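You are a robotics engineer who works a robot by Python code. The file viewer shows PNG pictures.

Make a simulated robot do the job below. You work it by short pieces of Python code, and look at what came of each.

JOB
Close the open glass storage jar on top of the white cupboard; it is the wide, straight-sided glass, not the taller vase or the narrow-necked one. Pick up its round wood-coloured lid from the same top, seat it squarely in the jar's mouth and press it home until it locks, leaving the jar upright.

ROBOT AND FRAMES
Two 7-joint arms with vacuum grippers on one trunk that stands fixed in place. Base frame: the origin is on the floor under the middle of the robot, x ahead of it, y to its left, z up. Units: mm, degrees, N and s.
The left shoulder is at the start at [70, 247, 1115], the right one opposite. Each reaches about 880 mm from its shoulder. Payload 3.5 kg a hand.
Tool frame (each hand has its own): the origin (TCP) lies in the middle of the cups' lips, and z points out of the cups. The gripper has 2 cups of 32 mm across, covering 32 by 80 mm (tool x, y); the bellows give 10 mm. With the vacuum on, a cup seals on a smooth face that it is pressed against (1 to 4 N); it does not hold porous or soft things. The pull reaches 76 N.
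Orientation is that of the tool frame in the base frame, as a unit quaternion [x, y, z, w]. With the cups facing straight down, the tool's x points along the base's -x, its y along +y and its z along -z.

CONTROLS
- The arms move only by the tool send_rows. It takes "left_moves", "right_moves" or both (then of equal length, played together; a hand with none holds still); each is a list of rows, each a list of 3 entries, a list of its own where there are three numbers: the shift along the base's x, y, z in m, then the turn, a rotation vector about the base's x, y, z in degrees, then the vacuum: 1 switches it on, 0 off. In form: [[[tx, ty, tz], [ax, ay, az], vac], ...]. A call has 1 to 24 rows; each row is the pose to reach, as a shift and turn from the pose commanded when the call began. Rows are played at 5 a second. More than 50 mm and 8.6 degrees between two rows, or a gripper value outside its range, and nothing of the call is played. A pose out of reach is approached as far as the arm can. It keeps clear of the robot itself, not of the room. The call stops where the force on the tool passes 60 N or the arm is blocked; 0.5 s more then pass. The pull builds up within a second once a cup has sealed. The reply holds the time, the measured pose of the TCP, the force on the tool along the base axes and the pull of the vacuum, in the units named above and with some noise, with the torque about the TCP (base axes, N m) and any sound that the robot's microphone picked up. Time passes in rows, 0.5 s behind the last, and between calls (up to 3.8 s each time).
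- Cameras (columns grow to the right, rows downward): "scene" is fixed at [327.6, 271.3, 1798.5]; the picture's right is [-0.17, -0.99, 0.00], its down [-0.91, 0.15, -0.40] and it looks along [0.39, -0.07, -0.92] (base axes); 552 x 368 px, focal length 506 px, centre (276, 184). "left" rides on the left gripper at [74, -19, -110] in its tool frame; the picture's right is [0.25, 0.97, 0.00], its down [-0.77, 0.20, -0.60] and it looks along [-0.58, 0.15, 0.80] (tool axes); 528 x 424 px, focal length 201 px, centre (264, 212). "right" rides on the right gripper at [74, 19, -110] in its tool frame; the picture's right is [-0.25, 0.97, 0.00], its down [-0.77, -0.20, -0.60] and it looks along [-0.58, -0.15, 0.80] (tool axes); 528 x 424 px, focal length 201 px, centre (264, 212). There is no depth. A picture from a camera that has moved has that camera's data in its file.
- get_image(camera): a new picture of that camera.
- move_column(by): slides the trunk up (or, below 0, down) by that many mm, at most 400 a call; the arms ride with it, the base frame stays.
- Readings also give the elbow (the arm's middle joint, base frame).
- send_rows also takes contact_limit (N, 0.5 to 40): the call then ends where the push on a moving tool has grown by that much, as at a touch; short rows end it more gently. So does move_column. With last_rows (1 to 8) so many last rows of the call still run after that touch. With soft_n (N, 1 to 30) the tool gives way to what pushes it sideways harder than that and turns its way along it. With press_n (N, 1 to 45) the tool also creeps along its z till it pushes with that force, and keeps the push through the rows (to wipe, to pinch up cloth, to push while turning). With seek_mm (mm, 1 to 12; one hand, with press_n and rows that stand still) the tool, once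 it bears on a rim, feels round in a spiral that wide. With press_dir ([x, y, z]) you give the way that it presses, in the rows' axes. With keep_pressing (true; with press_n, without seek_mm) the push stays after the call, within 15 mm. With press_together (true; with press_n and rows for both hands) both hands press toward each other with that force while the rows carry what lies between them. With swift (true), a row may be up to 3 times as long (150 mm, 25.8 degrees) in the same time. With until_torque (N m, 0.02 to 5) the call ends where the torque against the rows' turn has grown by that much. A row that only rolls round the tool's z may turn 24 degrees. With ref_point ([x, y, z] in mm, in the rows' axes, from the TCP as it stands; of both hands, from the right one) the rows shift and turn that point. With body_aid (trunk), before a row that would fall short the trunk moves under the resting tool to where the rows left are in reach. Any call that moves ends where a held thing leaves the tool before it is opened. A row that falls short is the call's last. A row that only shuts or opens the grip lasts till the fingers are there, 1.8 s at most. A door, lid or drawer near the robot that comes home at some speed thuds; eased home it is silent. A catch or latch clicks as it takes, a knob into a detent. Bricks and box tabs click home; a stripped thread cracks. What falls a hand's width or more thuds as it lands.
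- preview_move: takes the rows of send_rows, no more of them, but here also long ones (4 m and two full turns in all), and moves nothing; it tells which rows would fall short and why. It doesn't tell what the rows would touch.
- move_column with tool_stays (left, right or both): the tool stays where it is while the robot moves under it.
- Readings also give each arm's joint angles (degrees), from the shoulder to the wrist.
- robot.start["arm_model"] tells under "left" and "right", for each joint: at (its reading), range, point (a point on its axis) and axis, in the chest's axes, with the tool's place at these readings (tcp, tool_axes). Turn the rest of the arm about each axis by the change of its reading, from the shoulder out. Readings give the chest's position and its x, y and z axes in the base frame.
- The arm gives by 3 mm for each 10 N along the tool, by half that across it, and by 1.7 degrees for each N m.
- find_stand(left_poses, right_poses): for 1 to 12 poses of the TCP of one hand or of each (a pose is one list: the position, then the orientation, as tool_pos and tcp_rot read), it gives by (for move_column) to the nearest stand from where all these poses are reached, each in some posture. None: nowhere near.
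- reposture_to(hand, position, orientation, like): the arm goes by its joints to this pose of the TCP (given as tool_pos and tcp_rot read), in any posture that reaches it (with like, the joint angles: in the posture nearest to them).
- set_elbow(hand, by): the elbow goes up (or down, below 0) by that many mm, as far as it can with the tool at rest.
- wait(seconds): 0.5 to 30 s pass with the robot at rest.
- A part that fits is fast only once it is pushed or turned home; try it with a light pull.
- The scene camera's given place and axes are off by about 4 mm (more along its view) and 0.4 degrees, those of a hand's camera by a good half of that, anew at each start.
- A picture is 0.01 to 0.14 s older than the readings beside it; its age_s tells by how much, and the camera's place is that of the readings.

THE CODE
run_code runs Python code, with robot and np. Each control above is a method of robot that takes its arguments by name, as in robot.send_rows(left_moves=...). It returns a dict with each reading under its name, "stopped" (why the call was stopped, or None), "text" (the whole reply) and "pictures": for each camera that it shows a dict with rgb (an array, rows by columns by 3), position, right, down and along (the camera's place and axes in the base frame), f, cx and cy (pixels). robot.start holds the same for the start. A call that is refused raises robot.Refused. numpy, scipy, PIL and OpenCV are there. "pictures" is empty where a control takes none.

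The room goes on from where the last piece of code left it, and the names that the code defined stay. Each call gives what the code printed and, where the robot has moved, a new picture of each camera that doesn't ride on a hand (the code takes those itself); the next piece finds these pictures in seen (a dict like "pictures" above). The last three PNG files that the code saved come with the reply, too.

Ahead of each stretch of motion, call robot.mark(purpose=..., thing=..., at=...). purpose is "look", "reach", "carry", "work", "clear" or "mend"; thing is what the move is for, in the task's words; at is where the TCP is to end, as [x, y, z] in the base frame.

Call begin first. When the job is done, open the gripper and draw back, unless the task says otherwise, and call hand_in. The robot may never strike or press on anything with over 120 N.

Request:
begin()

```text
The code runs in /workdir/runs/start0.
time_s: 0.0
left_tool_pos: [397.2, 502.1, 1111.1]
left_tcp_rot: [0.0, 1.0, 0.0, -0.001]
left_contact_force: [0.1, -0.4, 1.1]
left_torque: [0.0, -0.04, 0.01]
left_pull: 0.0
left_joint angles: [162.3, 2.2, -48.5, 107.6, -21.9, -56.9, -28.8]
left_elbow: [196.3, 283.2, 1449.3]
right_tool_pos: [519.1, 29.0, 1147.8]
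right_tcp_rot: [0.0, 1.0, 0.0, 0.0]
right_contact_force: [0.4, -0.6, -0.3]
right_torque: [-0.01, 0.0, 0.04]
right_pull: 0.1
right_joint angles: [143.5, -10.9, 53.3, 68.7, 67.7, -65.3, -15.3]
right_elbow: [289.0, -153.7, 1381.6]
trunk travel left (down, up): [-611.0, 229.0]
chest position: [1.4, -0.8, 1115.4]
chest axes: [[1.0, 0.0002, -0.0001], [-0.0002, 1.0, -0.0002], [0.0001, 0.0002, 1.0]]
at 0 s; pictures: scene
```

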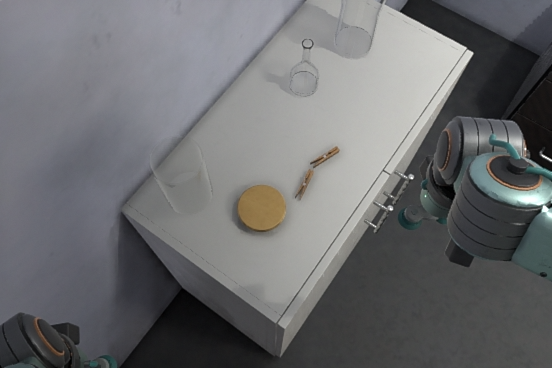

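```python
from PIL import Image
import cv2
print(robot.start.keys())
print(robot.start['arm_model'])
P={}
for c in ['scene','left','right']:
    r=robot.get_image(camera=c)
    p=r['pictures'][c]; P[c]=p
    print(c,{k:v for k,v in p.items() if k!='rgb'})
def save(p,name,box=None,s=2):
    im=Image.fromarray(np.asarray(p['rgb'] if isinstance(p,dict) else p).astype(np.uint8))
    if box: im=im.crop(box)
    im=im.resize((int(im.width*s),int(im.height*s)),Image.BICUBIC); im.save(name)
save(P['scene'],'s.png',s=2.5);save(P['left'],'l.png');save(P['right'],'r.png')
```

```text
dict_keys(['stopped', 'text', 'time_s', 'left_tool_pos', 'left_tcp_rot', 'left_contact_force', 'left_torque', 'left_pull', 'left_joint angles', 'left_elbow', 'right_tool_pos', 'right_tcp_rot', 'right_contact_force', 'right_torque', 'right_pull', 'right_joint angles', 'right_elbow', 'trunk travel left (down, up)', 'chest position', 'chest axes', 'pictures', 'arm_model'])
{'left': {'at': [162.32, 2.18, -48.53, 107.64, -21.92, -56.95, -28.83], 'range': [[-66.0, 170.0], [-23.0, 147.0], [-147.0, 147.0], [2.0, 144.0], [-84.0, 84.0], [-115.0, 115.0], [-172.0, 172.0]], 'point': [[69.9, 174.0, 0.1], [69.9, 246.5, 0.1], [102.4, 250.6, 102.2], [197.6, 283.3, 333.2], [340.7, 471.3, 229.7], [397.8, 502.7, 187.3], [397.8, 502.7, 132.3]], 'axis': [[0.0, -1.0, -0.0002], [-0.9528, -0.0001, 0.3036], [-0.3034, -0.0379, -0.9521], [-0.7216, 0.6617, 0.2036], [0.4776, 0.263, 0.8383], [0.4824, -0.8759, -0.0001], [-0.0001, -0.0002, 1.0]], 'slides': [False, False, False, False, False, False, False], 'tcp': [397.8, 502.7, -2.7], 'tool_axes': [[-1.0, -0.0002, -0.0001], [-0.0002, 1.0, 0.0002], [0.0001, 0.0002, -1.0]]}, 'right': {'at': [143.45, -10.89, 53.27, 68.68, 67.71, -65.33, -15.28], 'range': [[-66.0, 170.0], [-23.0, 147.0],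 [-147.0, 147.0], [2.0, 144.0], [-84.0, 84.0], [-115.0, 115.0], [-172.0, 172.0]], 'point': [[69.9, -174.4, 0.1], [69.9, -246.9, 0.0], [132.5, -226.7, 84.6], [290.9, -155.0, 267.1], [450.9, 46.9, 254.8], [519.0, 28.3, 222.4], [519.0, 28.3, 167.4]], 'axis': [[0.0, -1.0, -0.0002], [0.8034, 0.0001, -0.5954], [0.5847, 0.1888, 0.789], [-0.7112, 0.5872, 0.3865], [-0.4027, 0.1104, -0.9087], [-0.2634, -0.9647, -0.0004], [0.0, 0.0005, -1.0]], 'slides': [False, False, False, False, False, False, False], 'tcp': [519.0, 28.4, 32.4], 'tool_axes': [[-1.0, -0.0001, 0.0], [-0.0001, 1.0, 0.0005], [0.0, 0.0005, -1.0]]}}
scene {'position': array([ 327.6,  271.3, 1798.5]), 'right': array([-0.1676, -0.9859,  0.    ]), 'down': array([-0.905 ,  0.1538, -0.3965]), 'along': array([ 0.3909, -0.0665, -0.918 ]), 'f': 505.5, 'cx': 276.0, 'cy': 184.0, 'age_s': 0.063}
left {'position': array([ 322.9,  483.2, 1220.9]), 'right': array([-2.516e-01,  9.678e-01, -2.000e-04]), 'down': array([0.7719, 0.2008, 0.6034]), 'along': array([ 0.584 ,  0.1517, -0.7975]), 'f': 200.6, 'cx': 264.0, 'cy': 212.0, 'age_s': 0.035}
right {'position': array([ 444.6,   48.2, 1256.8]), 'right': array([ 2.528e-01,  9.675e-01, -2.000e-04]), 'down': array([ 0.7715, -0.2015,  0.6035]), 'along': array([ 0.5839, -0.1526, -0.7973]), 'f': 200.6, 'cx': 264.0, 'cy': 212.0, 'age_s': 0.021}
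at 0 s; pictures: s.png, l.png, r.png
```

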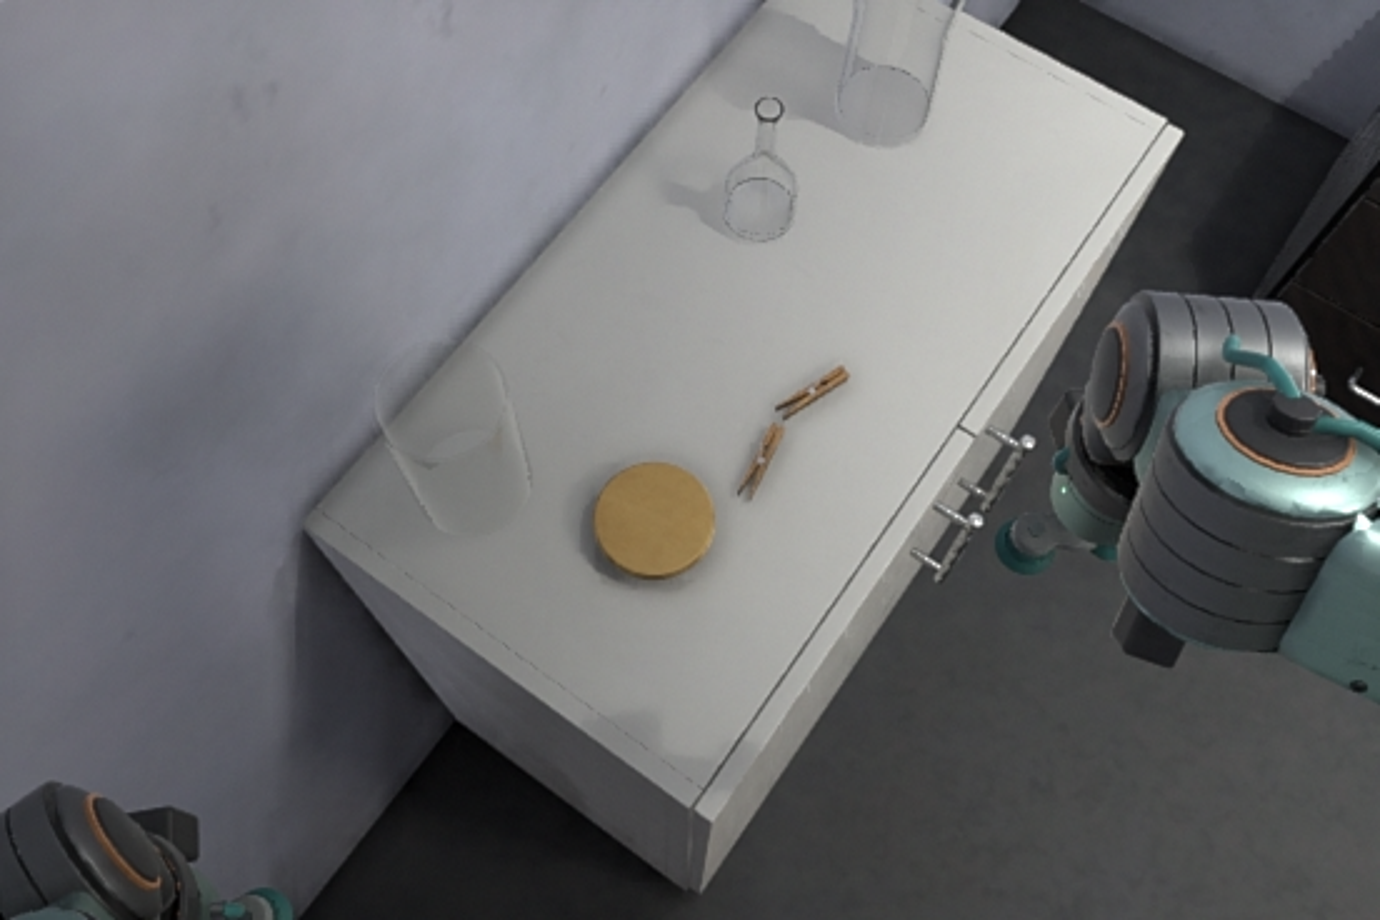

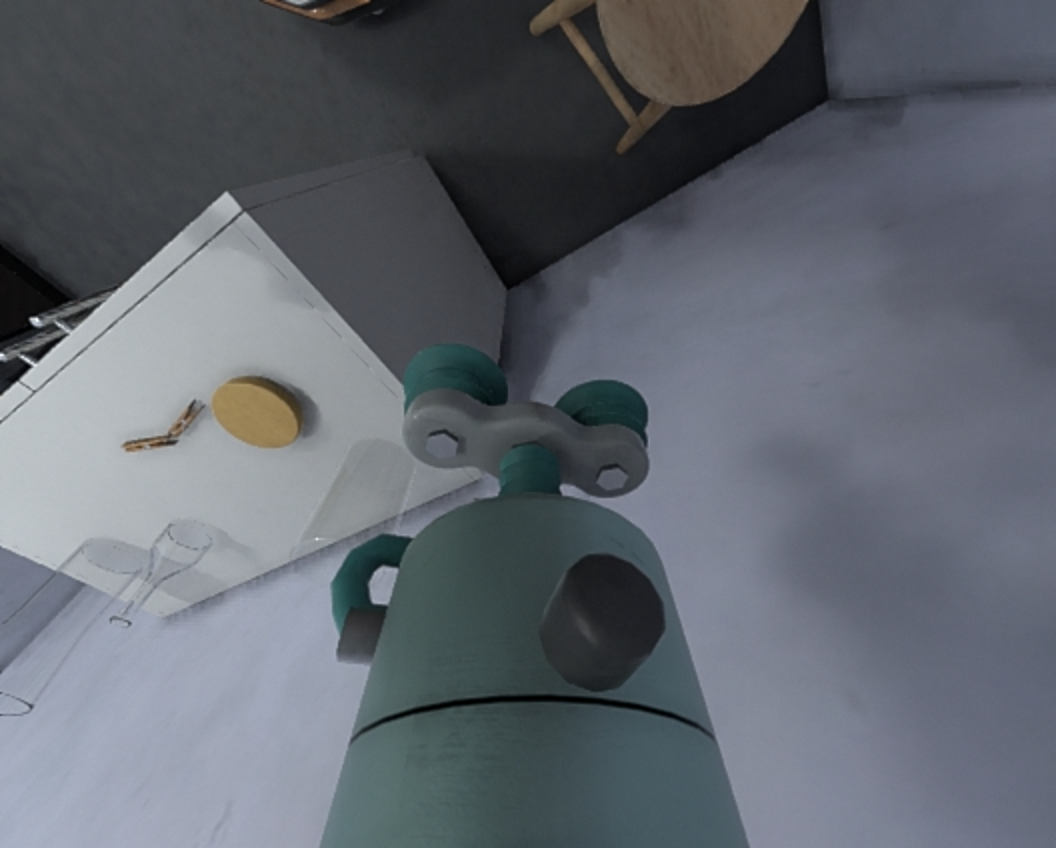

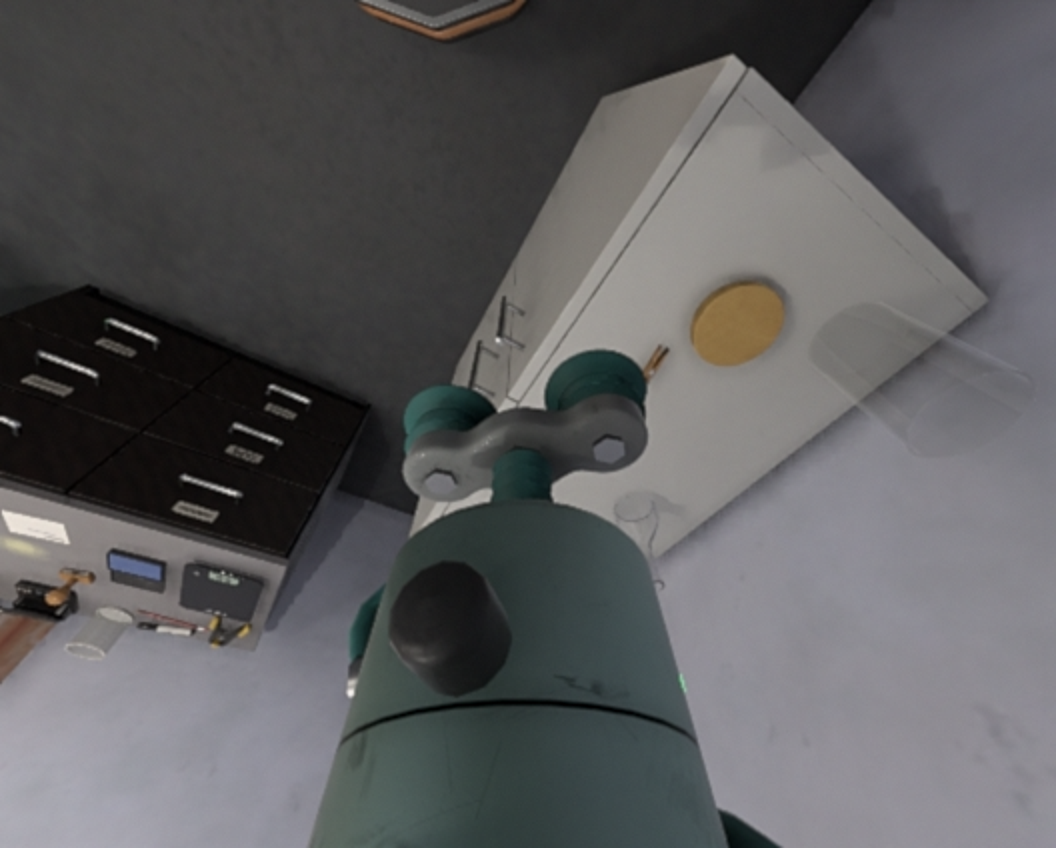

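```python
def grab(c,n=8):
    ps=[robot.get_image(camera=c)['pictures'][c] for _ in range(n)]
    p=dict(ps[-1]); p['rgb']=np.mean([q['rgb'].astype(float) for q in ps],0)
    for k in ['position','right','down','along']: p[k]=np.mean([q[k] for q in ps],0)
    return p
P0={c:grab(c,12) for c in ['scene','left','right']}
def ray(p,u,v):
    d=p['along']+p['right']*(u-p['cx'])/p['f']+p['down']*(v-p['cy'])/p['f']
    return np.array(p['position'],float),d/np.linalg.norm(d)
def proj(p,X):
    d=np.asarray(X,float)-p['position']; z=d@p['along']
    return np.stack([p['cx']+p['f']*(d@p['right'])/z,p['cy']+p['f']*(d@p['down'])/z],-1)
def tri(obs):
    A=np.zeros((3,3));b=np.zeros(3)
    for p,u,v in obs:
        o,d=ray(p,u,v);M=np.eye(3)-np.outer(d,d);A+=M;b+=M@o
    X=np.linalg.solve(A,b)
    return X,[np.round(proj(p,X)-[u,v],1) for p,u,v in obs]
def onz(p,u,v,z):
    o,d=ray(p,u,v);return o+d*(z-o[2])/d[2]
S,L,R=P0['scene'],P0['left'],P0['right']
print('lid',tri([(S,655/2.5,518/2.5),(L,255/2,412/2),(R,738/2,324/2)]))
print('corner back',tri([(S,305/2.5,523/2.5),(R,988/2,298/2)]))
print('corner front',tri([(S,711/2.5,818/2.5),(L,227/2,192/2),(R,733/2,54/2)]))
def enh(p,box,s,name,lo=1,hi=99):
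    a=p['rgb'][box[1]:box[3],box[0]:box[2]].astype(np.float32)
    l,h=np.percentile(a,[lo,hi]); a=np.clip((a-l)/(h-l),0,1)*255
    a=cv2.resize(a,None,fx=s,fy=s,interpolation=cv2.INTER_CUBIC)
    a=np.clip(a,0,255).astype(np.uint8)
    if name: Image.fromarray(a).save(name)
    return a
enh(S,(130,120,310,250),7,'s.png');enh(L,(90,170,230,300),7,'l.png');enh(R,(335,125,528,245),6,'r.png')
```

```text
lid (array([689.3579262 , 234.21543703, 819.69028742]), [array([2.3, 3.5]), array([1.8, 2.3]), array([-0.2,  1.3])])
corner back (array([749.62780533, 532.21902984, 788.77334282]), [array([-0.3,  2.3]), array([-0.8,  2.2])])
corner front (array([448.14695318, 229.48337651, 796.73008816]), [array([2.6, 3.7]), array([1.5, 2.9]), array([1.2, 1.9])])
at 0 s; pictures: s.png, l.png, r.png
```

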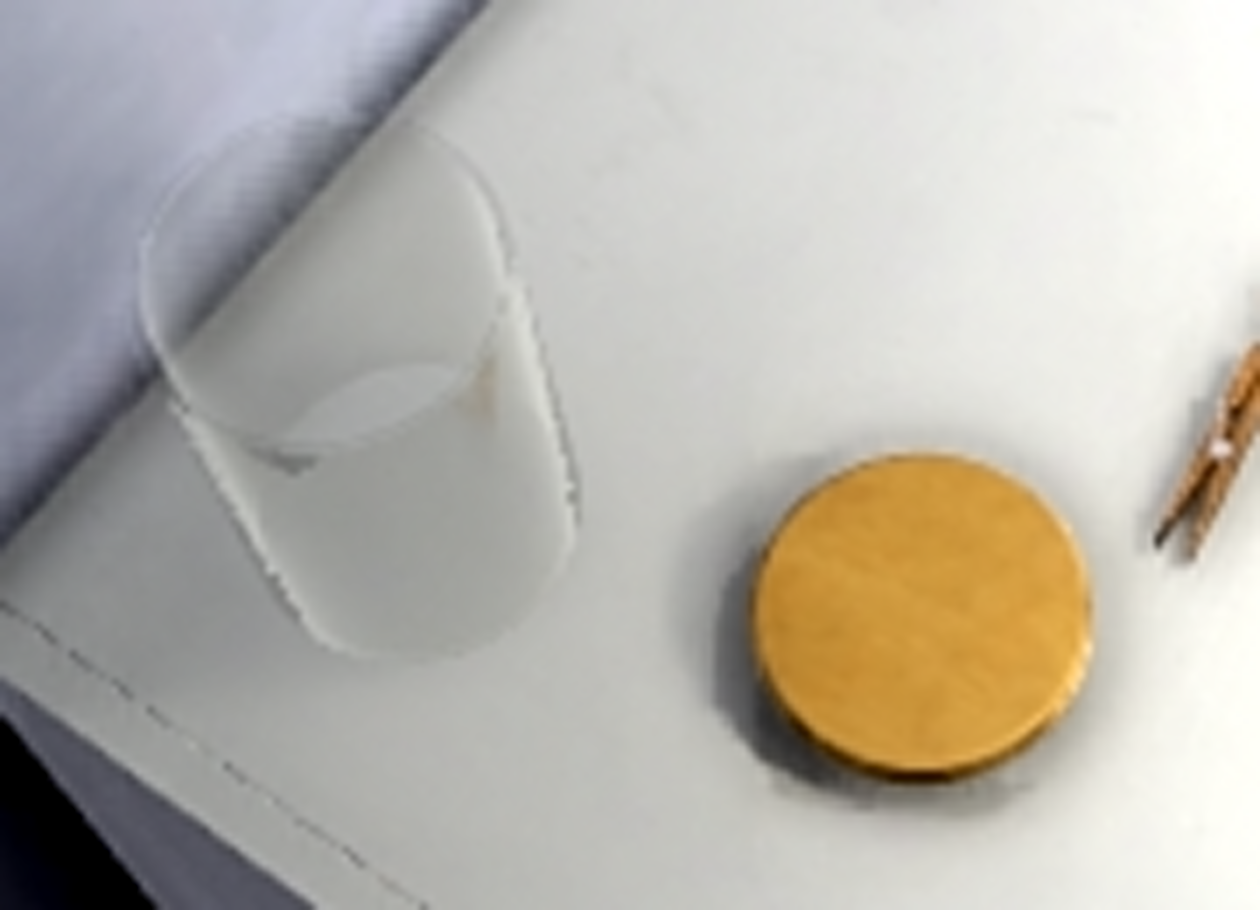

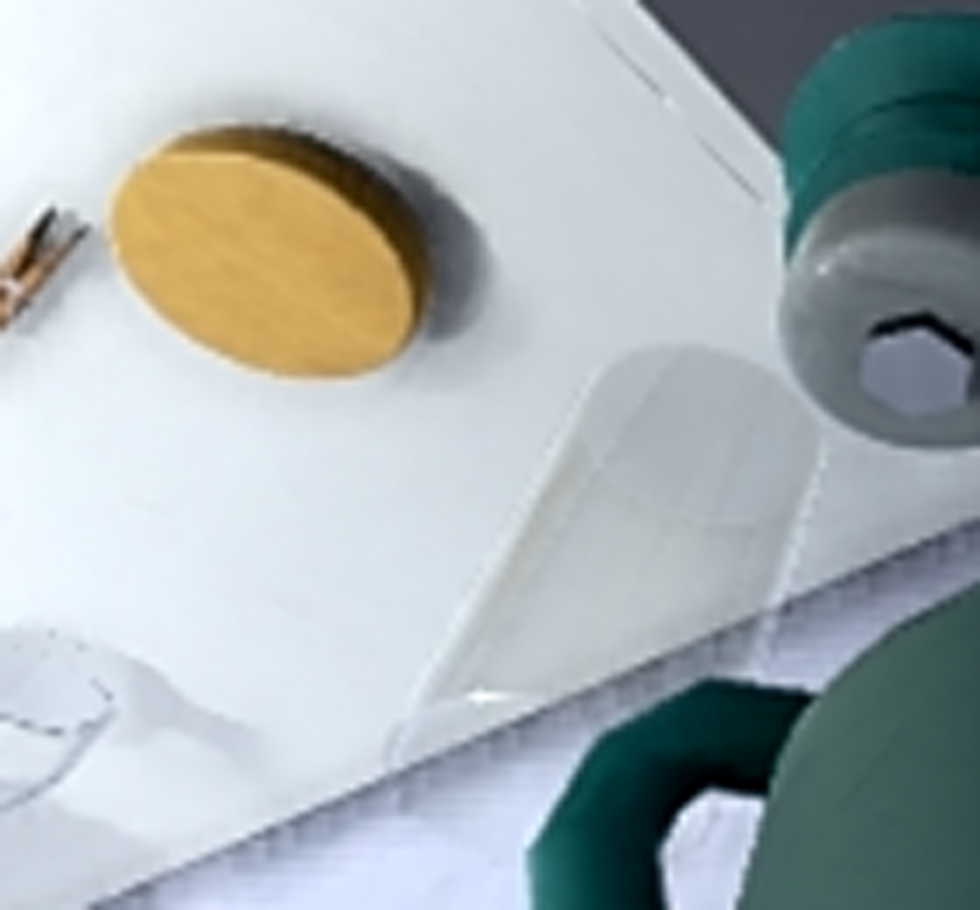

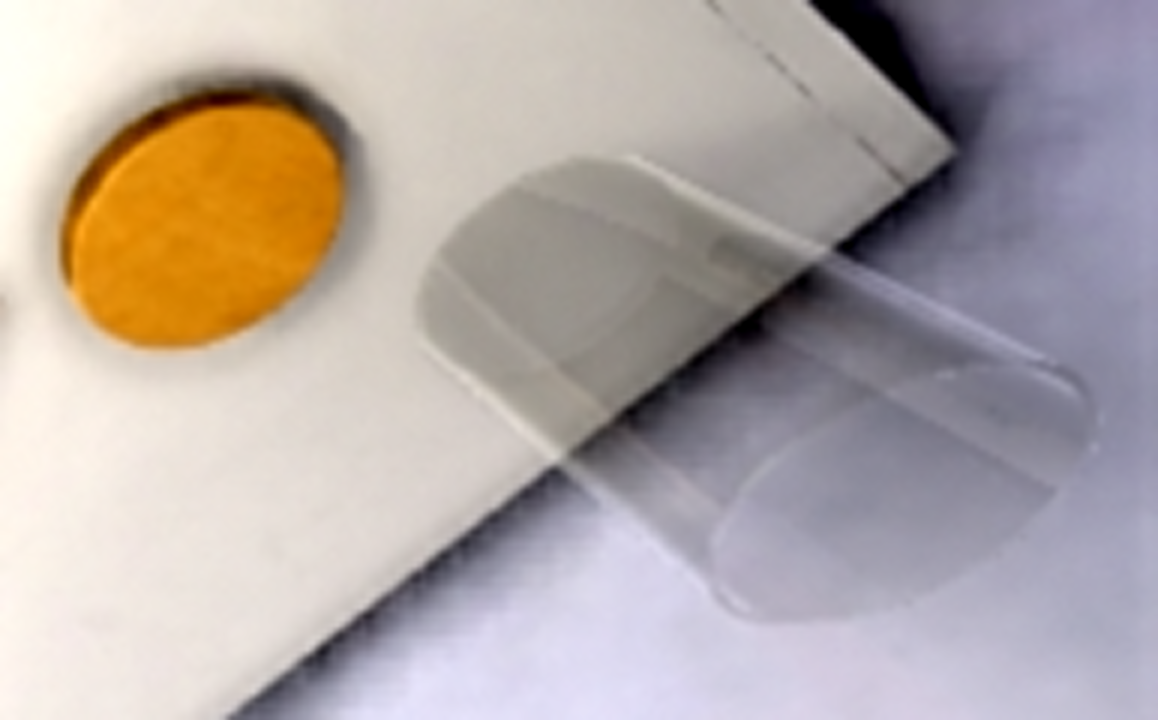

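```python
print('rim',tri([(S,130+327/7,120+280/7),(R,335+905/6,125+493/6)]))
print('base',tri([(S,130+425/7,120+520/7),(R,335+555/6,125+265/6),(L,90+700/7,170+435/7)]))
for z in [810,820]:
    print(np.linalg.norm(onz(S,130+752/7,120+615/7,z)-onz(S,130+1092/7,120+615/7,z)))
from scipy.spatial.transform import Rotation as Rot
def qyaw(a): return (Rot.from_euler('z',a,degrees=True)*Rot.from_quat([0,1,0,0])).as_quat().tolist()
for a in [-60,-30,0,30,60,90]:
    poses=[[689,234,820]+qyaw(a),[689,234,1020]+qyaw(a),[775,395,1020]+qyaw(a),[775,395,960]+qyaw(a)]
    print(a,robot.find_stand(left_poses=poses)['text'],'|',robot.find_stand(right_poses=poses)['text'])
```

```text
rim (array([758.17867596, 384.64846854, 960.49235806]), [array([-0.7,  2.3]), array([-1.1,  2.3])])
base (array([753.67314521, 380.36621479, 802.92580427]), [array([1. , 1.9]), array([-0.5,  1.1]), array([0.8, 0.9])])
101.4026101564058
100.37678708957321
-60 by: None | by: None
-30 by: None | by: None
0 by: None | by: None
30 by: None | by: None
60 by: None | by: None
90 by: None | by: None
at 0 s; pictures: scene
```

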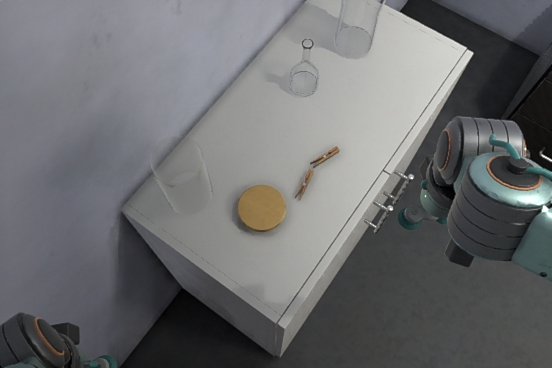

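```python
for pos in [[689,234,820],[689,234,1000],[756,382,1000],[756,382,970],[750,380,970],[745,380,970],[740,375,970],[730,375,970]]:
    print(pos,[robot.find_stand(left_poses=[pos+qyaw(a)])['text'] for a in [-45,0,45,90]])
cur=np.array(robot.start['left_tool_pos'])
for pos in [[689,234,820],[756,382,970],[756,382,1000]]:
    print(robot.preview_move(left_moves=[[((np.array(pos)-cur)/1000).tolist(),[0,0,0],0]])['text'])
```

```text
[689, 234, 820] ['by: -100.0', 'by: -100.0', 'by: -100.0', 'by: -100.0']
[689, 234, 1000] ['by: 0.0', 'by: 0.0', 'by: 0.0', 'by: 0.0']
[756, 382, 1000] ['by: None', 'by: None', 'by: None', 'by: None']
[756, 382, 970] ['by: None', 'by: None', 'by: None', 'by: None']
[750, 380, 970] ['by: None', 'by: None', 'by: None', 'by: None']
[745, 380, 970] ['by: None', 'by: None', 'by: None', 'by: None']
[740, 375, 970] ['by: None', 'by: None', 'by: None', 'by: None']
[730, 375, 970] ['by: None', 'by: None', 'by: None', 'by: None']
every row is in reach
left hand would fall short: row 1 (row 1: the arm is stretched; short by 8.0 mm and 0.0 degrees; no clear posture reaches the last pose from here; it does with the tool turned by [21.0, -21.0, 0.0] degrees about the base axes; with body_aid the robot looks for a place from which the rows are in reach)
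left hand would fall short: row 1 (row 1: the arm is stretched; short by 12.0 mm and 0.0 degrees; no clear posture reaches the last pose from here; it does with the tool turned by [21.0, -21.0, 0.0] degrees about the base axes; with body_aid the robot looks for a place from which the rows are in reach)
at 0 s; pictures: scene
```

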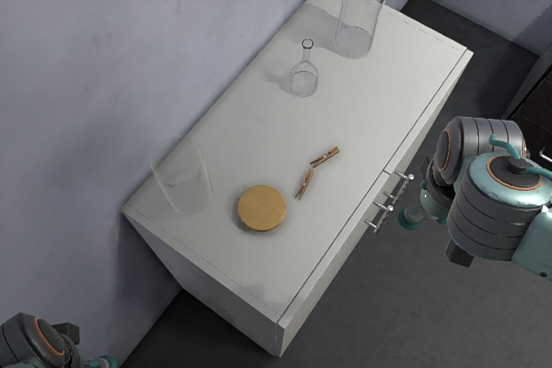

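```python
cmd=np.array(robot.start['left_tool_pos'],float)
L['tcp']=cmd.copy()
def rows_path(pts,vac,step=45,nmin=3):
    # smooth (Bezier) path through control points, eased timing; shifts relative to pts[0]
    pts=np.array(pts,float); from scipy.special import comb
    t=np.linspace(0,1,400);n=len(pts)-1
    B=sum(comb(n,i)*(t**i*(1-t)**(n-i))[:,None]*pts[i] for i in range(n+1))
    s=np.r_[0,np.cumsum(np.linalg.norm(np.diff(B,axis=0),axis=1))]
    N=max(nmin,int(np.ceil(1.5*s[-1]/step)))
    u=np.arange(1,N+1)/N;e=(3*u**2-2*u**3)*s[-1]
    Q=np.stack([np.interp(e,s,B[:,k]) for k in range(3)],1)
    return [[((q-pts[0])/1000).tolist(),[0,0,0],vac] for q in Q]
tgt=np.array([676,232,960.])
rows=rows_path([cmd,[640,265,1070],tgt],0)
print(len(rows),robot.preview_move(left_moves=rows)['text'])
robot.mark(purpose='reach',thing='round wood-coloured lid',at=[676,232,820])
r=robot.send_rows(left_moves=rows);cmd=tgt.copy();print(r['text'])
P1={c:grab(c,12) for c in ['scene','left','right']}
save(P1['left'],'l.png',s=2.5);save(P1['right'],'r.png')
```

```text
15 every row is in reach
time_s: 3.4
left_tool_pos: [676.4, 233.4, 959.2]
left_tcp_rot: [0.0, 1.0, 0.0, -0.001]
left_contact_force: [0.3, 0.7, 0.5]
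left_torque: [-0.02, 0.01, -0.03]
left_pull: 0.0
left_joint angles: [125.7, -3.6, -6.6, 67.4, -14.1, -57.8, 11.1]
left_elbow: [375.4, 227.0, 1300.0]
right_tool_pos: [519.4, 29.1, 1147.7]
right_tcp_rot: [0.0, 1.0, 0.0, 0.0]
right_contact_force: [0.7, 0.1, 0.4]
right_torque: [0.0, -0.02, 0.04]
right_pull: 0.1
right_joint angles: [143.4, -11.0, 53.2, 68.6, 67.7, -65.4, -15.3]
right_elbow: [289.2, -154.9, 1381.2]
left joints allow a turn about the tool's z of: [230.0, -230.0]
trunk travel left (down, up): [-611.0, 229.0]
chest position: [1.4, -0.9, 1115.4]
chest axes: [[1.0, 0.0, -0.0002], [0.0, 1.0, -0.0001], [0.0002, 0.0001, 1.0]]
at 3 s; pictures: scene, l.png, r.png
```

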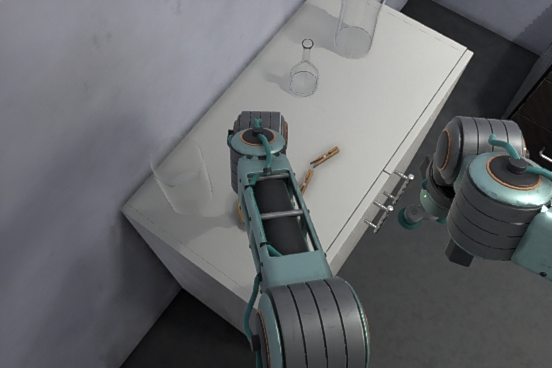

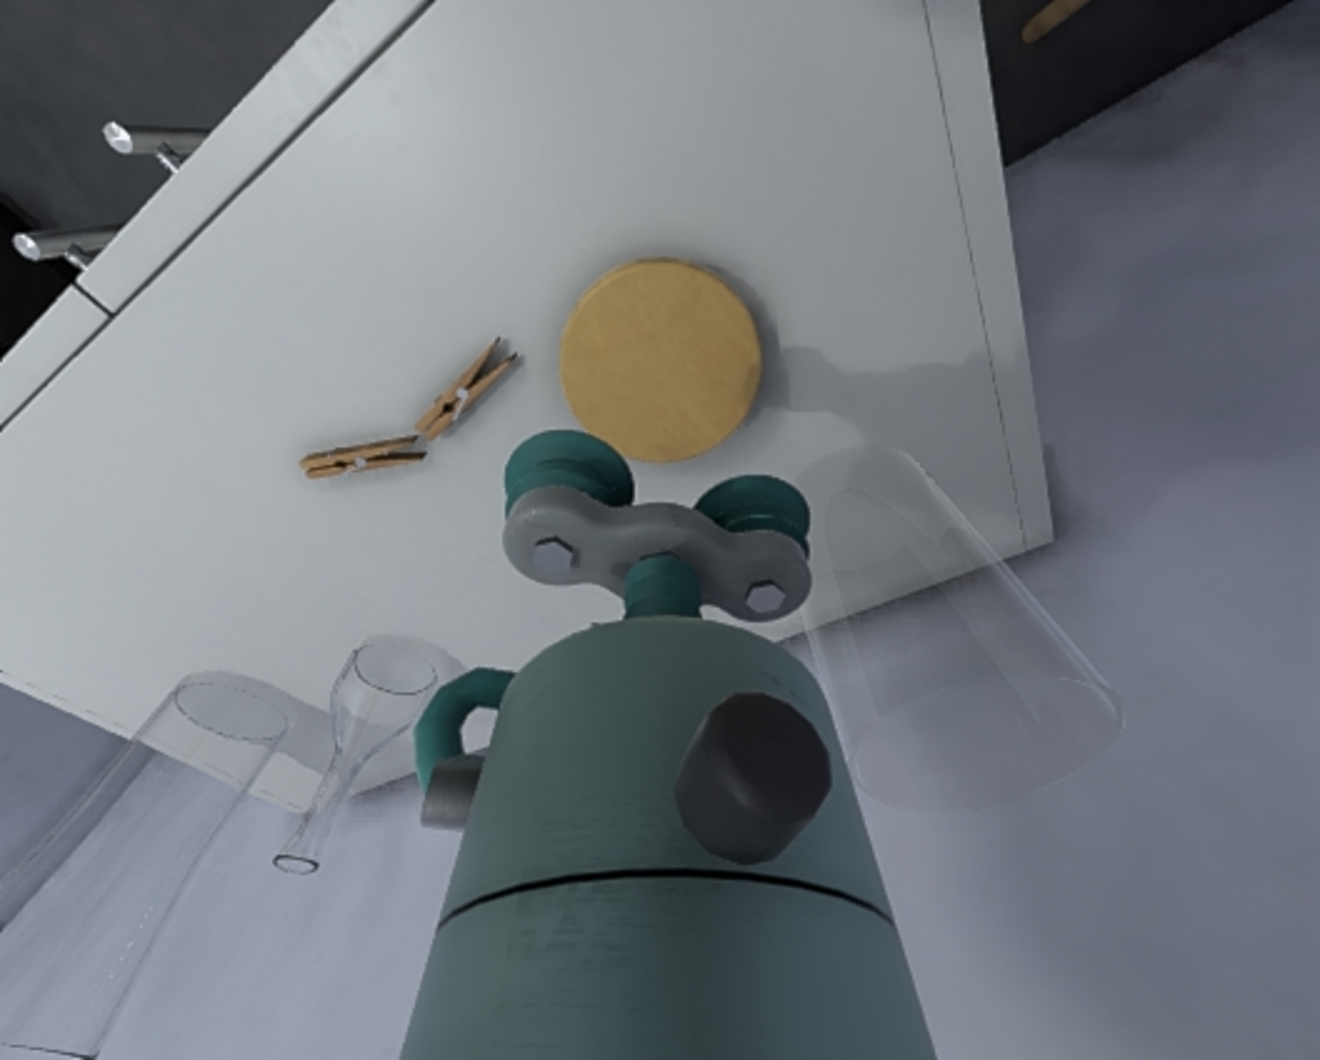

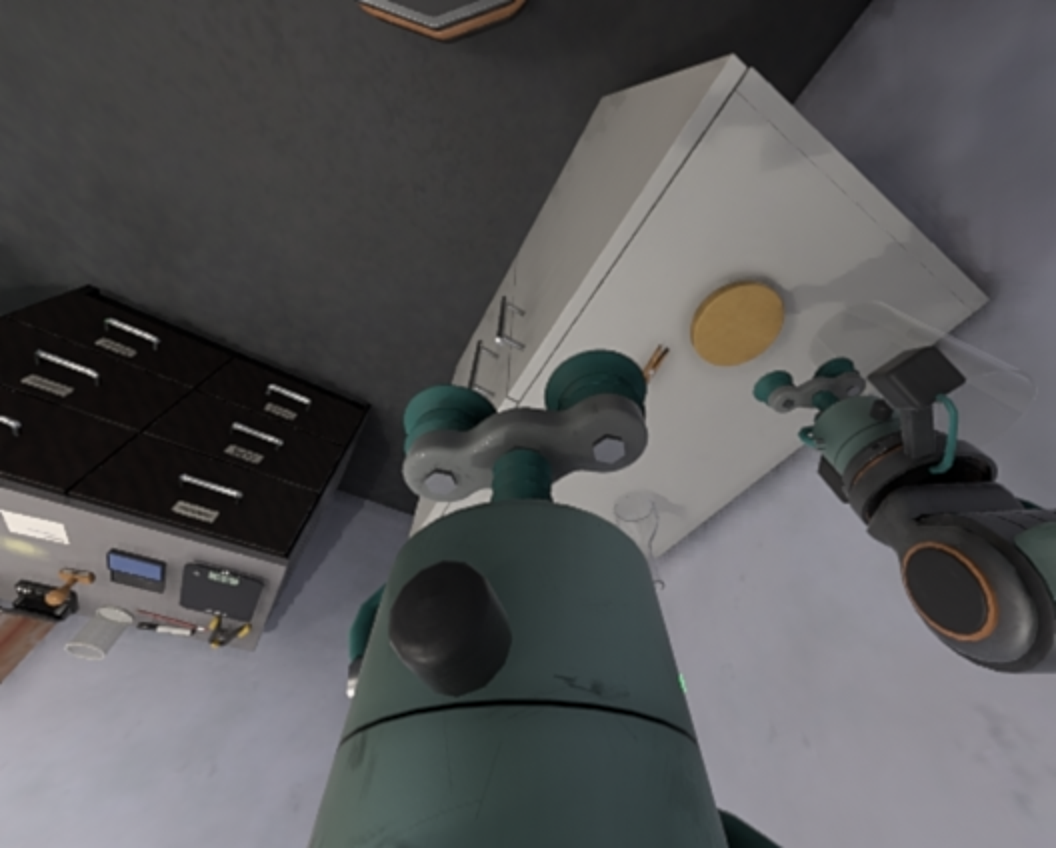

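```python
L1=grab('left',30)
print({k:v for k,v in L1.items() if k!='rgb'})
enh(L1,(330,250,460,335),10,'a.png',lo=10,hi=99.9)
enh(L1,(305,170,460,335),6,'b.png',lo=15,hi=99.9)
enh(L1,(110,90,320,200),6,'c.png')
```

```text
{'position': array([ 601.6,  212.8, 1069.4]), 'right': array([-0.2536,  0.9673,  0.0017]), 'down': array([0.7722, 0.2014, 0.6026]), 'along': array([ 0.5826,  0.1542, -0.798 ]), 'f': 200.6, 'cx': 264.0, 'cy': 212.0, 'age_s': 0.047}
at 3 s; pictures: a.png, b.png, c.png
```

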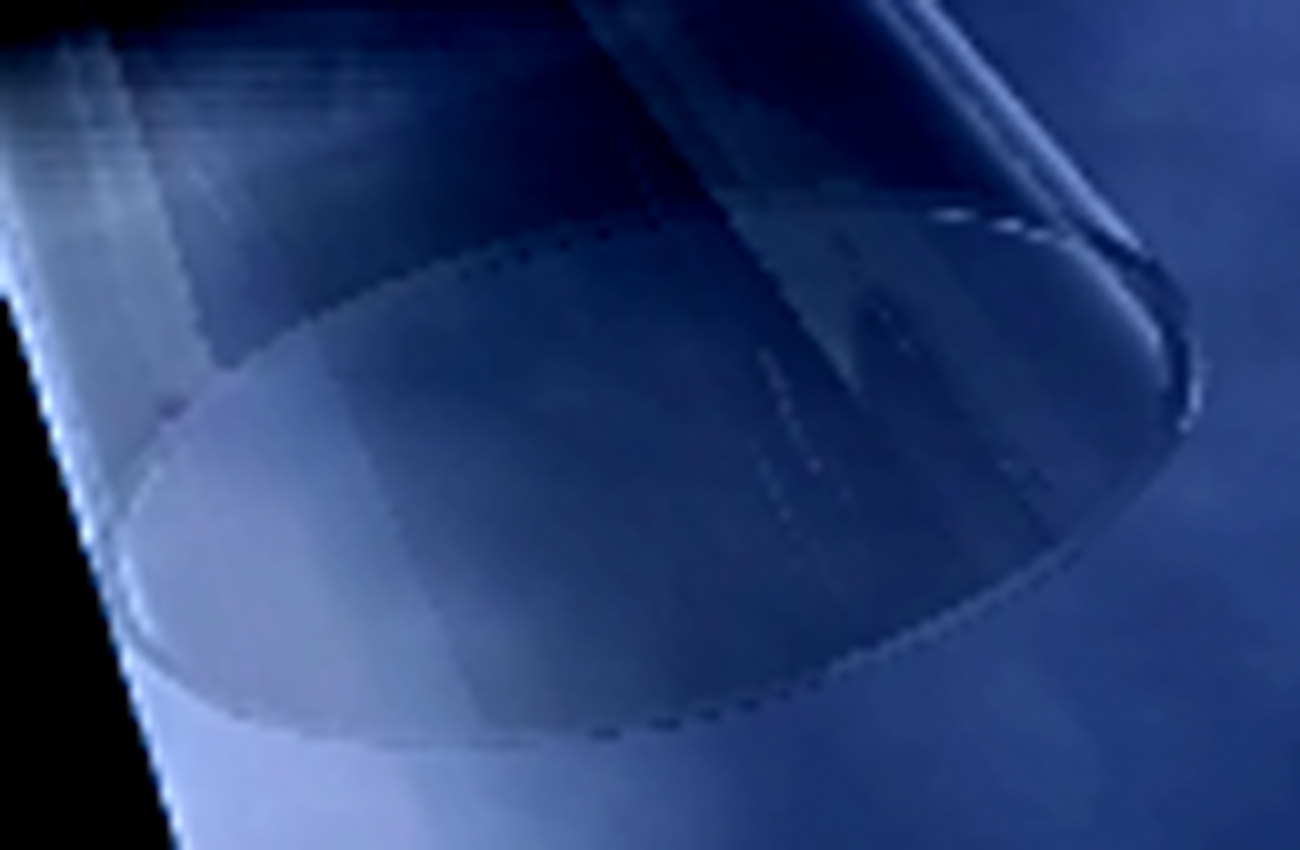

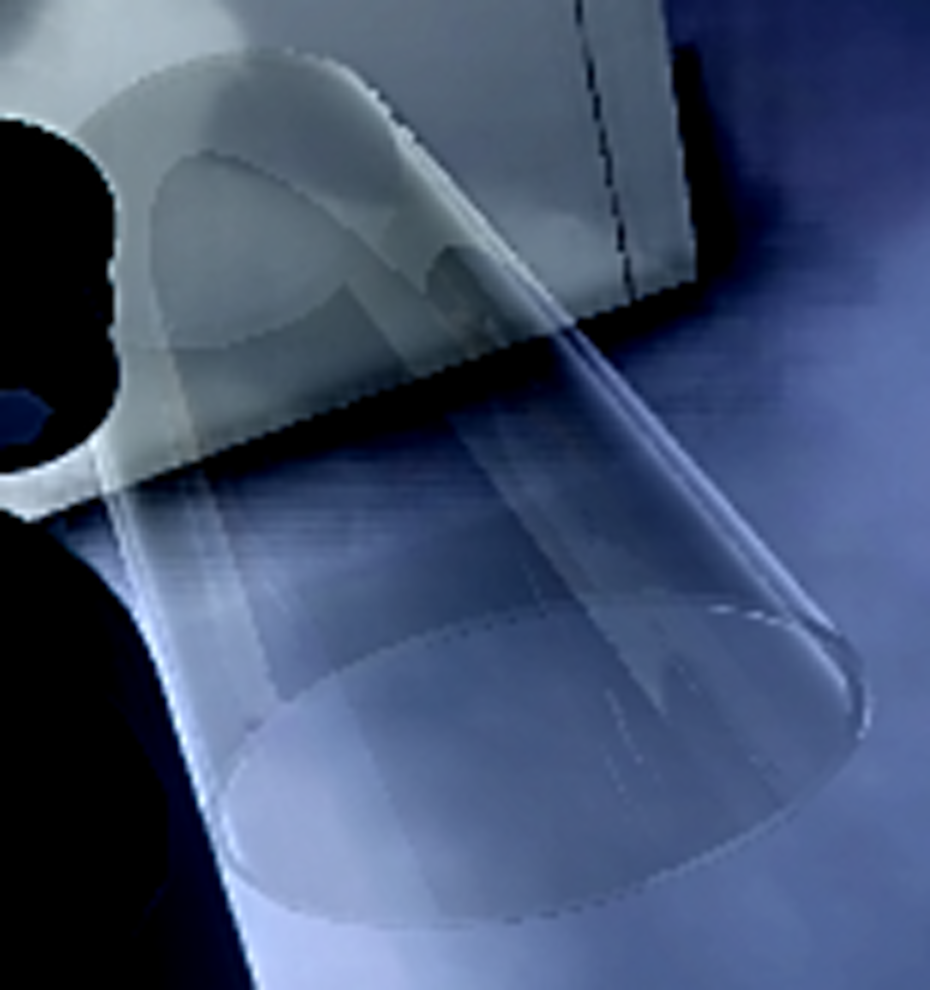

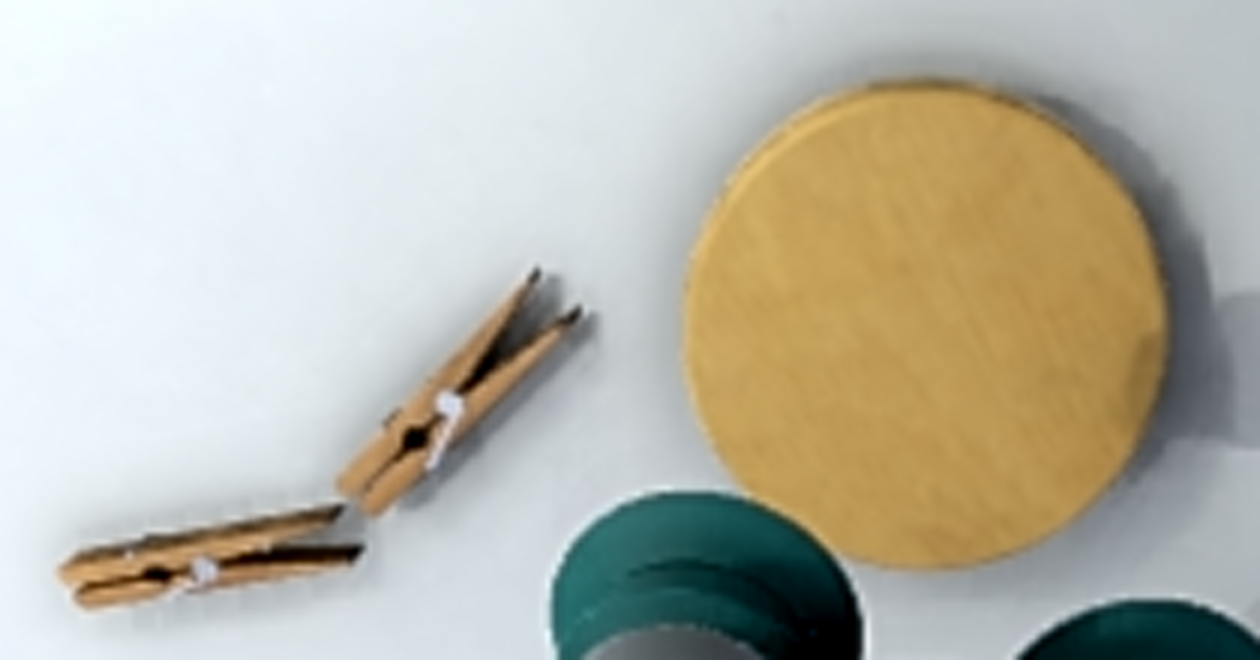

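```python
from scipy.optimize import least_squares
from scipy.ndimage import map_coordinates, gaussian_filter
from scipy.spatial import ConvexHull
views={'S':(S,'scene'),'L0':(L,'left'),'R0':(R,'right'),'L1':(L1,'left')}
def crop_pts(box,s,pts): return np.array(pts,float)/s+np.array(box[:2])
def lid_edge(p,seed):
    a=p['rgb']; y=(a[...,0]-a[...,2])/(a.sum(2)/3+5)
    y2=a[...,0]-a[...,2]
    m=(y>0.35).astype(np.uint8)
    n,lab=cv2.connectedComponents(m); k=lab[int(seed[1]),int(seed[0])]; m=lab==k
    ys,xs=np.nonzero(m); c=np.array([xs.mean(),ys.mean()])
    out=[]
    for t in np.linspace(0,2*np.pi,72,endpoint=False):
        d=np.array([np.cos(t),np.sin(t)]); rr=np.arange(0,130,0.05); q=c+rr[:,None]*d
        mm=map_coordinates(m.astype(float),[q[:,1],q[:,0]],order=1); i=np.nonzero(mm>0.5)[0].max()
        v=map_coordinates(y2,[q[:,1],q[:,0]],order=1)
        g=map_coordinates(a[...,1]-a[...,0],[q[:,1],q[:,0]],order=1)
        if g[i+50]>15: continue
        h=(v[i-35]+v[i+45])/2; j=i-35+np.argmax(v[i-35:]<h)
        out.append(q[j]+0.5)
    return np.array(out)
obs=[]  # (view, kind, pts, sigma)
for vn,seed in [('S',(262,207)),('L0',(128,206)),('R0',(369,162)),('L1',(264,145))]:
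    obs.append((vn,'lid',lid_edge(views[vn][0],seed),0.8))
obs+=[('L1','jar',crop_pts((330,250),10,[(160,680),(240,717),(330,738),(450,748),(600,740),(720,715),(830,680),(950,627),(1060,563),(1150,487),(1203,400),(1190,315),(1148,248),(1040,125),(932,0),(92,540)]),0.5),
('L1','jar',crop_pts((305,170),6,[(80,128),(130,82),(200,55),(270,48),(335,60),(380,95),(470,205),(560,308),(92,455),(118,550)]),0.6),
('L1','rim_in',crop_pts((330,250),10,[(122,550),(135,505),(220,378),(320,318),(430,272),(950,218),(1015,227),(1090,258),(1160,335),(1168,385),(145,630)]),0.6),
('R0','jar',crop_pts((335,125),6,[(416,305),(435,250),(480,200),(540,166),(600,154),(660,165),(800,235),(930,300),(1050,360),(1090,392),(1102,430),(1060,502),(980,565),(900,603),(800,623),(735,614),(700,585),(620,518),(520,432),(435,356)]),0.6),
('R0','rim_in',crop_pts((335,125),6,[(712,550),(745,485),(800,440),(870,402),(945,375),(1040,368),(1085,405),(730,598)]),0.7),
('S','jar',crop_pts((130,120),7,[(138,270),(155,210),(200,155),(270,118),(420,124),(470,165),(505,225),(535,330),(565,440),(581,510),(560,580),(510,632),(440,660),(370,660),(315,635),(270,575),(215,480),(168,400),(145,330)]),0.7),
('L0','jar',crop_pts((90,170),7,[(385,750),(440,650),(510,520),(580,400),(620,358),(680,344),(740,356),(790,390),(826,450),(800,560),(765,670)]),0.7)]
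# cupboard lines: (view,name,p0,p1,mode)
def line_pts(p,a,b,mode,w=3.0,n=14):
    g=p['rgb'].mean(2); a=np.array(a,float);b=np.array(b,float);d=(b-a)/np.linalg.norm(b-a);nn=np.array([-d[1],d[0]])
    out=[]
    for t in np.linspace(0.05,0.95,n):
        c=a+(b-a)*t; s=np.arange(-w,w+.01,0.1)
        v=np.mean([map_coordinates(g,[c[1]+s*nn[1]+k*d[1]-.5,c[0]+s*nn[0]+k*d[0]-.5],order=3,mode='nearest') for k in np.linspace(-3,3,7)],0)
        if mode=='dark': i=np.argmin(v-np.linspace(v[0],v[-1],len(v)))
        else: i=np.argmax(np.abs(np.gradient(v)))
        out.append(c+s[i]*nn)
    return np.array(out)
LN=[('S','back',(310,517),(372,446),'e',2.5),('S','back',(480,322),(760,5),'e',2.5),('S','side',(310,530),(690,808),'e',2.5),('S','fseam',(700,796),(1165,125),'dark',2.5),('S','far',(1010,34),(1165,118),'e',2.5),('S','sseam',(322,513),(700,790),'dark',2.5),
('L0','side',(247,213),(400,378),'e',2),('L0','fseam',(240,213),(5,418),'dark',2),('L0','back',(170,613),(290,561),'e',2),('L0','far',(3,548),(55,568),'e',2),
('R0','side',(755,71),(985,296),'e',2),('R0','fseam',(747,72),(525,397),'dark',2),('R0','back',(850,408),(665,553),'e',2),('R0','back',(985,301),(950,329),'e',2),('R0','sseam',(738,94),(970,310),'dark',2),
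('L1','side',(980,5),(1053,535),'e',2.5),('L1','sseam',(923,5),(1025,545),'dark',2.5),('L1','fseam',(432,3),(3,428),'dark',2.5),('L1','back',(1050,542),(785,640),'e',2.5),('L1','far',(3,672),(125,731),'e',2.5)]
for vn,k,a,b,m,s in LN:
    q=line_pts(views[vn][0],np.array(a)/s,np.array(b)/s,m)
    c=q.mean(0);u,sv,vt=np.linalg.svd(q-c); print(vn,k,np.round(((q-c)@vt[1]).std(),2),end='; ')
    obs.append((vn,k,q,0.5))
T=np.linspace(0,2*np.pi,120,endpoint=False)
def circ(x,y,z,r): return np.stack([x+r*np.cos(T),y+r*np.sin(T),z+0*T],1)
def hull_d(poly,pts):
    e=ConvexHull(poly).equations; return (pts@e[:,:2].T+e[:,2]).max(1)
def adj(p,d):
    M=np.stack([p['right'],p['down'],p['along']],1); U,_,Vt=np.linalg.svd(M);M=U@Vt
    M2=M@Rot.from_rotvec(np.radians(d[3:6])).as_matrix()
    q=dict(p);q['position']=p['position']+M@d[:3];q['right'],q['down'],q['along']=M2.T;return q
g0=dict(zt=797,th=45,back=906,side=-154,sseam=-136,fseam=497,far=650,lx=689,ly=234,lz=820,lr=50,lt=12,jx=756,jy=382,jz=960,jr=50,ji=47)
sig={'scene':[4,4,8,.4,.4,.4],'left':[2.4,2.4,3.5,.25,.25,.25],'right':[2.4,2.4,3.5,.25,.25,.25]}
extra=lambda g:[]
def unpack(x):
    g=dict(zip(g0,x));i=len(g0);cm={}
    for c in sig: cm[c]=x[i:i+6];i+=6
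    V={};pr=[cm[c]/sig[c] for c in sig]
    for vn,(p,c) in views.items():
        e=x[i:i+6];i+=6;V[vn]=adj(p,cm[c]+e);pr.append(e/([.5,.5,.5,.1,.1,.1] if c!='scene' else [.01]*6))
    return g,cm,V,np.concatenate(pr)
def res1(g,p,k,q):
    if k=='lid': return hull_d(proj(p,np.r_[circ(g['lx'],g['ly'],g['lz'],g['lr']),circ(g['lx'],g['ly'],g['lz']-g['lt'],g['lr'])]),q)
    if k=='jar': return hull_d(proj(p,np.r_[circ(g['jx'],g['jy'],g['jz'],g['jr']),circ(g['jx'],g['jy'],g['zt'],g['jr'])]),q)
    if k=='rim_in': return hull_d(proj(p,circ(g['jx'],g['jy'],g['jz'],g['ji'])),q)
    t=np.radians(g['th']);n1=np.array([np.cos(t),np.sin(t),0]);n2=np.array([np.sin(t),-np.cos(t),0])
    n,d,c=(n1,n2,350) if k in('back','fseam') else (n2,n1,700)
    X=n*g[k]+d*c+[0,0,g['zt']];a,b=proj(p,np.array([X,X+d*50]));e=(b-a)/np.linalg.norm(b-a)
    return (q-a)@np.array([-e[1],e[0]])
def resid(x):
    g,cm,V,pr=unpack(x)
    return np.concatenate([res1(g,V[vn],k,q)/s for vn,k,q,s in obs]+[pr,extra(g)])
g0.update(side=154,sseam=172,far=950)
def solve():
    x0=np.r_[list(g0.values()),np.zeros(18+6*len(views))]
    so=least_squares(resid,x0,loss='soft_l1',f_scale=2.0,x_scale='jac')
    g,cm,V,pr=unpack(so.x);sd=np.sqrt(np.diag(np.linalg.inv(so.jac.T@so.jac)))
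    print();print({k:(round(float(v),1),round(float(s),1)) for (k,v),s in zip(g.items(),sd)});print({c:np.round(v,2) for c,v in cm.items()})
    print([(vn,k,round(float(res1(g,V[vn],k,q).mean()),2),round(float(res1(g,V[vn],k,q).std()),2)) for vn,k,q,s in obs])
    return g,cm,V
g,cm,V=solve()
```

```text
S back 0.07; S back 0.08; S side 0.06; S fseam 0.05; S far 0.06; S sseam 0.07; L0 side 0.06; L0 fseam 0.04; L0 back 0.03; L0 far 0.04; R0 side 0.07; R0 fseam 0.04; R0 back 0.03; R0 back 0.03; R0 sseam 0.1; L1 side 0.07; L1 sseam 0.07; L1 fseam 0.11; L1 back 0.05; L1 far 0.57; 
{'zt': (799.6, 2.4), 'th': (45.0, 0.1), 'back': (891.9, 2.4), 'side': (149.3, 2.2), 'sseam': (167.3, 2.2), 'fseam': (492.0, 2.0), 'far': (949.1, 3.2), 'lx': (685.7, 2.1), 'ly': (234.3, 1.8), 'lz': (822.9, 2.5), 'lr': (49.5, 0.2), 'lt': (11.8, 0.8), 'jx': (750.2, 2.2), 'jy': (380.2, 1.9), 'jz': (963.4, 2.3), 'jr': (49.6, 0.2), 'ji': (47.3, 0.2)}
{'scene': array([-2.25,  1.46,  0.55, -0.47,  0.42, -0.37]), 'left': array([-0.68,  0.25,  0.79,  0.39,  0.03, -0.15]), 'right': array([-0.35,  0.1 , -0.91,  0.34,  0.07, -0.03])}
[('S', 'lid', -0.11, 0.19), ('L0', 'lid', -0.04, 0.26), ('R0', 'lid', 0.02, 0.2), ('L1', 'lid', 0.09, 0.22), ('L1', 'jar', 0.21, 0.37), ('L1', 'jar', -0.12, 0.39), ('L1', 'rim_in', 0.15, 0.73), ('R0', 'jar', -0.13, 0.27), ('R0', 'rim_in', 0.13, 0.44), ('S', 'jar', -0.25, 0.45), ('L0', 'jar', -0.32, 0.4), ('S', 'back', -0.05, 0.09), ('S', 'back', -0.03, 0.08), ('S', 'side', -0.08, 0.07), ('S', 'fseam', -0.0, 0.08), ('S', 'far', 0.01, 0.1), ('S', 'sseam', -0.01, 0.07), ('L0', 'side', 0.04, 0.13), ('L0', 'fseam', 0.01, 0.05), ('L0', 'back', -0.03, 0.03), ('L0', 'far', 0.02, 0.07), ('R0', 'side', -0.07, 0.13), ('R0', 'fseam', 0.06, 0.05), ('R0', 'back', -0.06, 0.03), ('R0', 'back', 0.01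, 0.03), ('R0', 'sseam', 0.08, 0.1), ('L1', 'side', 0.1, 0.16), ('L1', 'sseam', -0.04, 0.09), ('L1', 'fseam', -0.03, 0.11), ('L1', 'back', 0.13, 0.06), ('L1', 'far', -0.16, 0.8)]
at 3 s; pictures: none, as the robot has not moved
```

```python
for d in [0,4,8,12,16]:
    for z in [965,985,1005,1020]:
        t=np.array([750.2-d,380.2-0.2*d,z])
        rows=[[[0,0,0.05],[0,0,0],0],[((t+[-15,-10,15]-cmd)/1000).tolist(),[0,0,0],0],[((t-cmd)/1000).tolist(),[0,0,0],0]]
        print(d,z,robot.preview_move(left_moves=rows)['text'][:170])
```

```text
0 965 left hand would fall short: row 3 (row 3: the arm is stretched; short by 3.0 mm and 0.0 degrees; another posture of the arm reaches the last pose; with body_aid the robot
0 985 left hand would fall short: row 3 (row 3: the arm is stretched; short by 6.0 mm and 0.0 degrees; the last pose is in reach with the trunk moved by 50.0 mm; with body_aid 
0 1005 left hand would fall short: row 3 (row 3: the arm is stretched; short by 9.0 mm and 0.0 degrees; the last pose is in reach with the trunk moved by 50.0 mm; with body_aid 
0 1020 left hand would fall short: row 3 (row 3: the arm is stretched; short by 11.0 mm and 0.0 degrees; the last pose is in reach with the trunk moved by 50.0 mm; with body_aid
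4 965 every row is in reach
4 985 every row is in reach
4 1005 every row is in reach
4 1020 left hand would fall short: row 3 (row 3: the arm is stretched; short by 5.0 mm and 0.0 degrees; the last pose is in reach with the trunk moved by 50.0 mm; with body_aid 
8 965 every row is in reach
8 985 every row is in reach
8 1005 every row is in reach
8 1020 every row is in reach
12 965 every row is in reach
12 985 every row is in reach
12 1005 every row is in reach
12 1020 every row is in reach
16 965 every row is in reach
16 985 every row is in reach
16 1005 every row is in reach
16 1020 every row is in reach
at 3 s; pictures: scene
```

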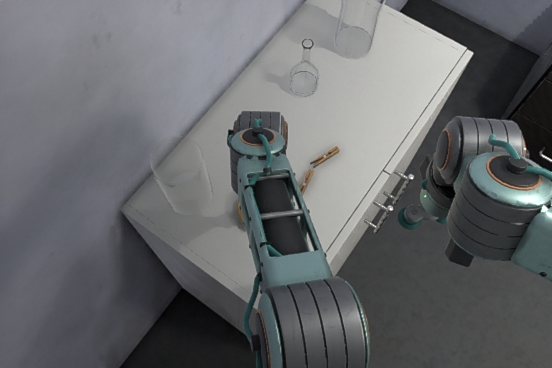

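```python
tgt=np.array([675.5,231.8,836.])
rows=rows_path([cmd,tgt],0,step=32)
r=robot.send_rows(left_moves=rows);cmd=tgt.copy()
def show(r): print(r['stopped'],{k[5:]:v for k,v in r.items() if k.startswith('left_')},r['chest position'],[l for l in r['text'].split('\n') if not l.startswith(('left_','right_','chest','trunk'))])
show(r)
L2=grab('left',20)
save(L2,'l.png',s=2.5);enh(L2,(310,200,528,424),5,'b.png',lo=15,hi=99.9)
```

```text
None {'tool_pos': [676.1, 231.8, 836.0], 'tcp_rot': [0.0, 1.0, 0.0, -0.001], 'contact_force': [0.2, 0.0, 0.9], 'torque': [0.01, 0.01, -0.02], 'pull': 0.1, 'joint angles': [113.1, -4.2, -7.1, 65.7, -12.1, -47.0, 10.0], 'elbow': [408.2, 224.5, 1225.3]} [1.3, -0.8, 1115.4] ['time_s: 5.1', "left joints allow a turn about the tool's z of: [230.0, -230.0]"]
at 5 s; pictures: scene, l.png, b.png
```

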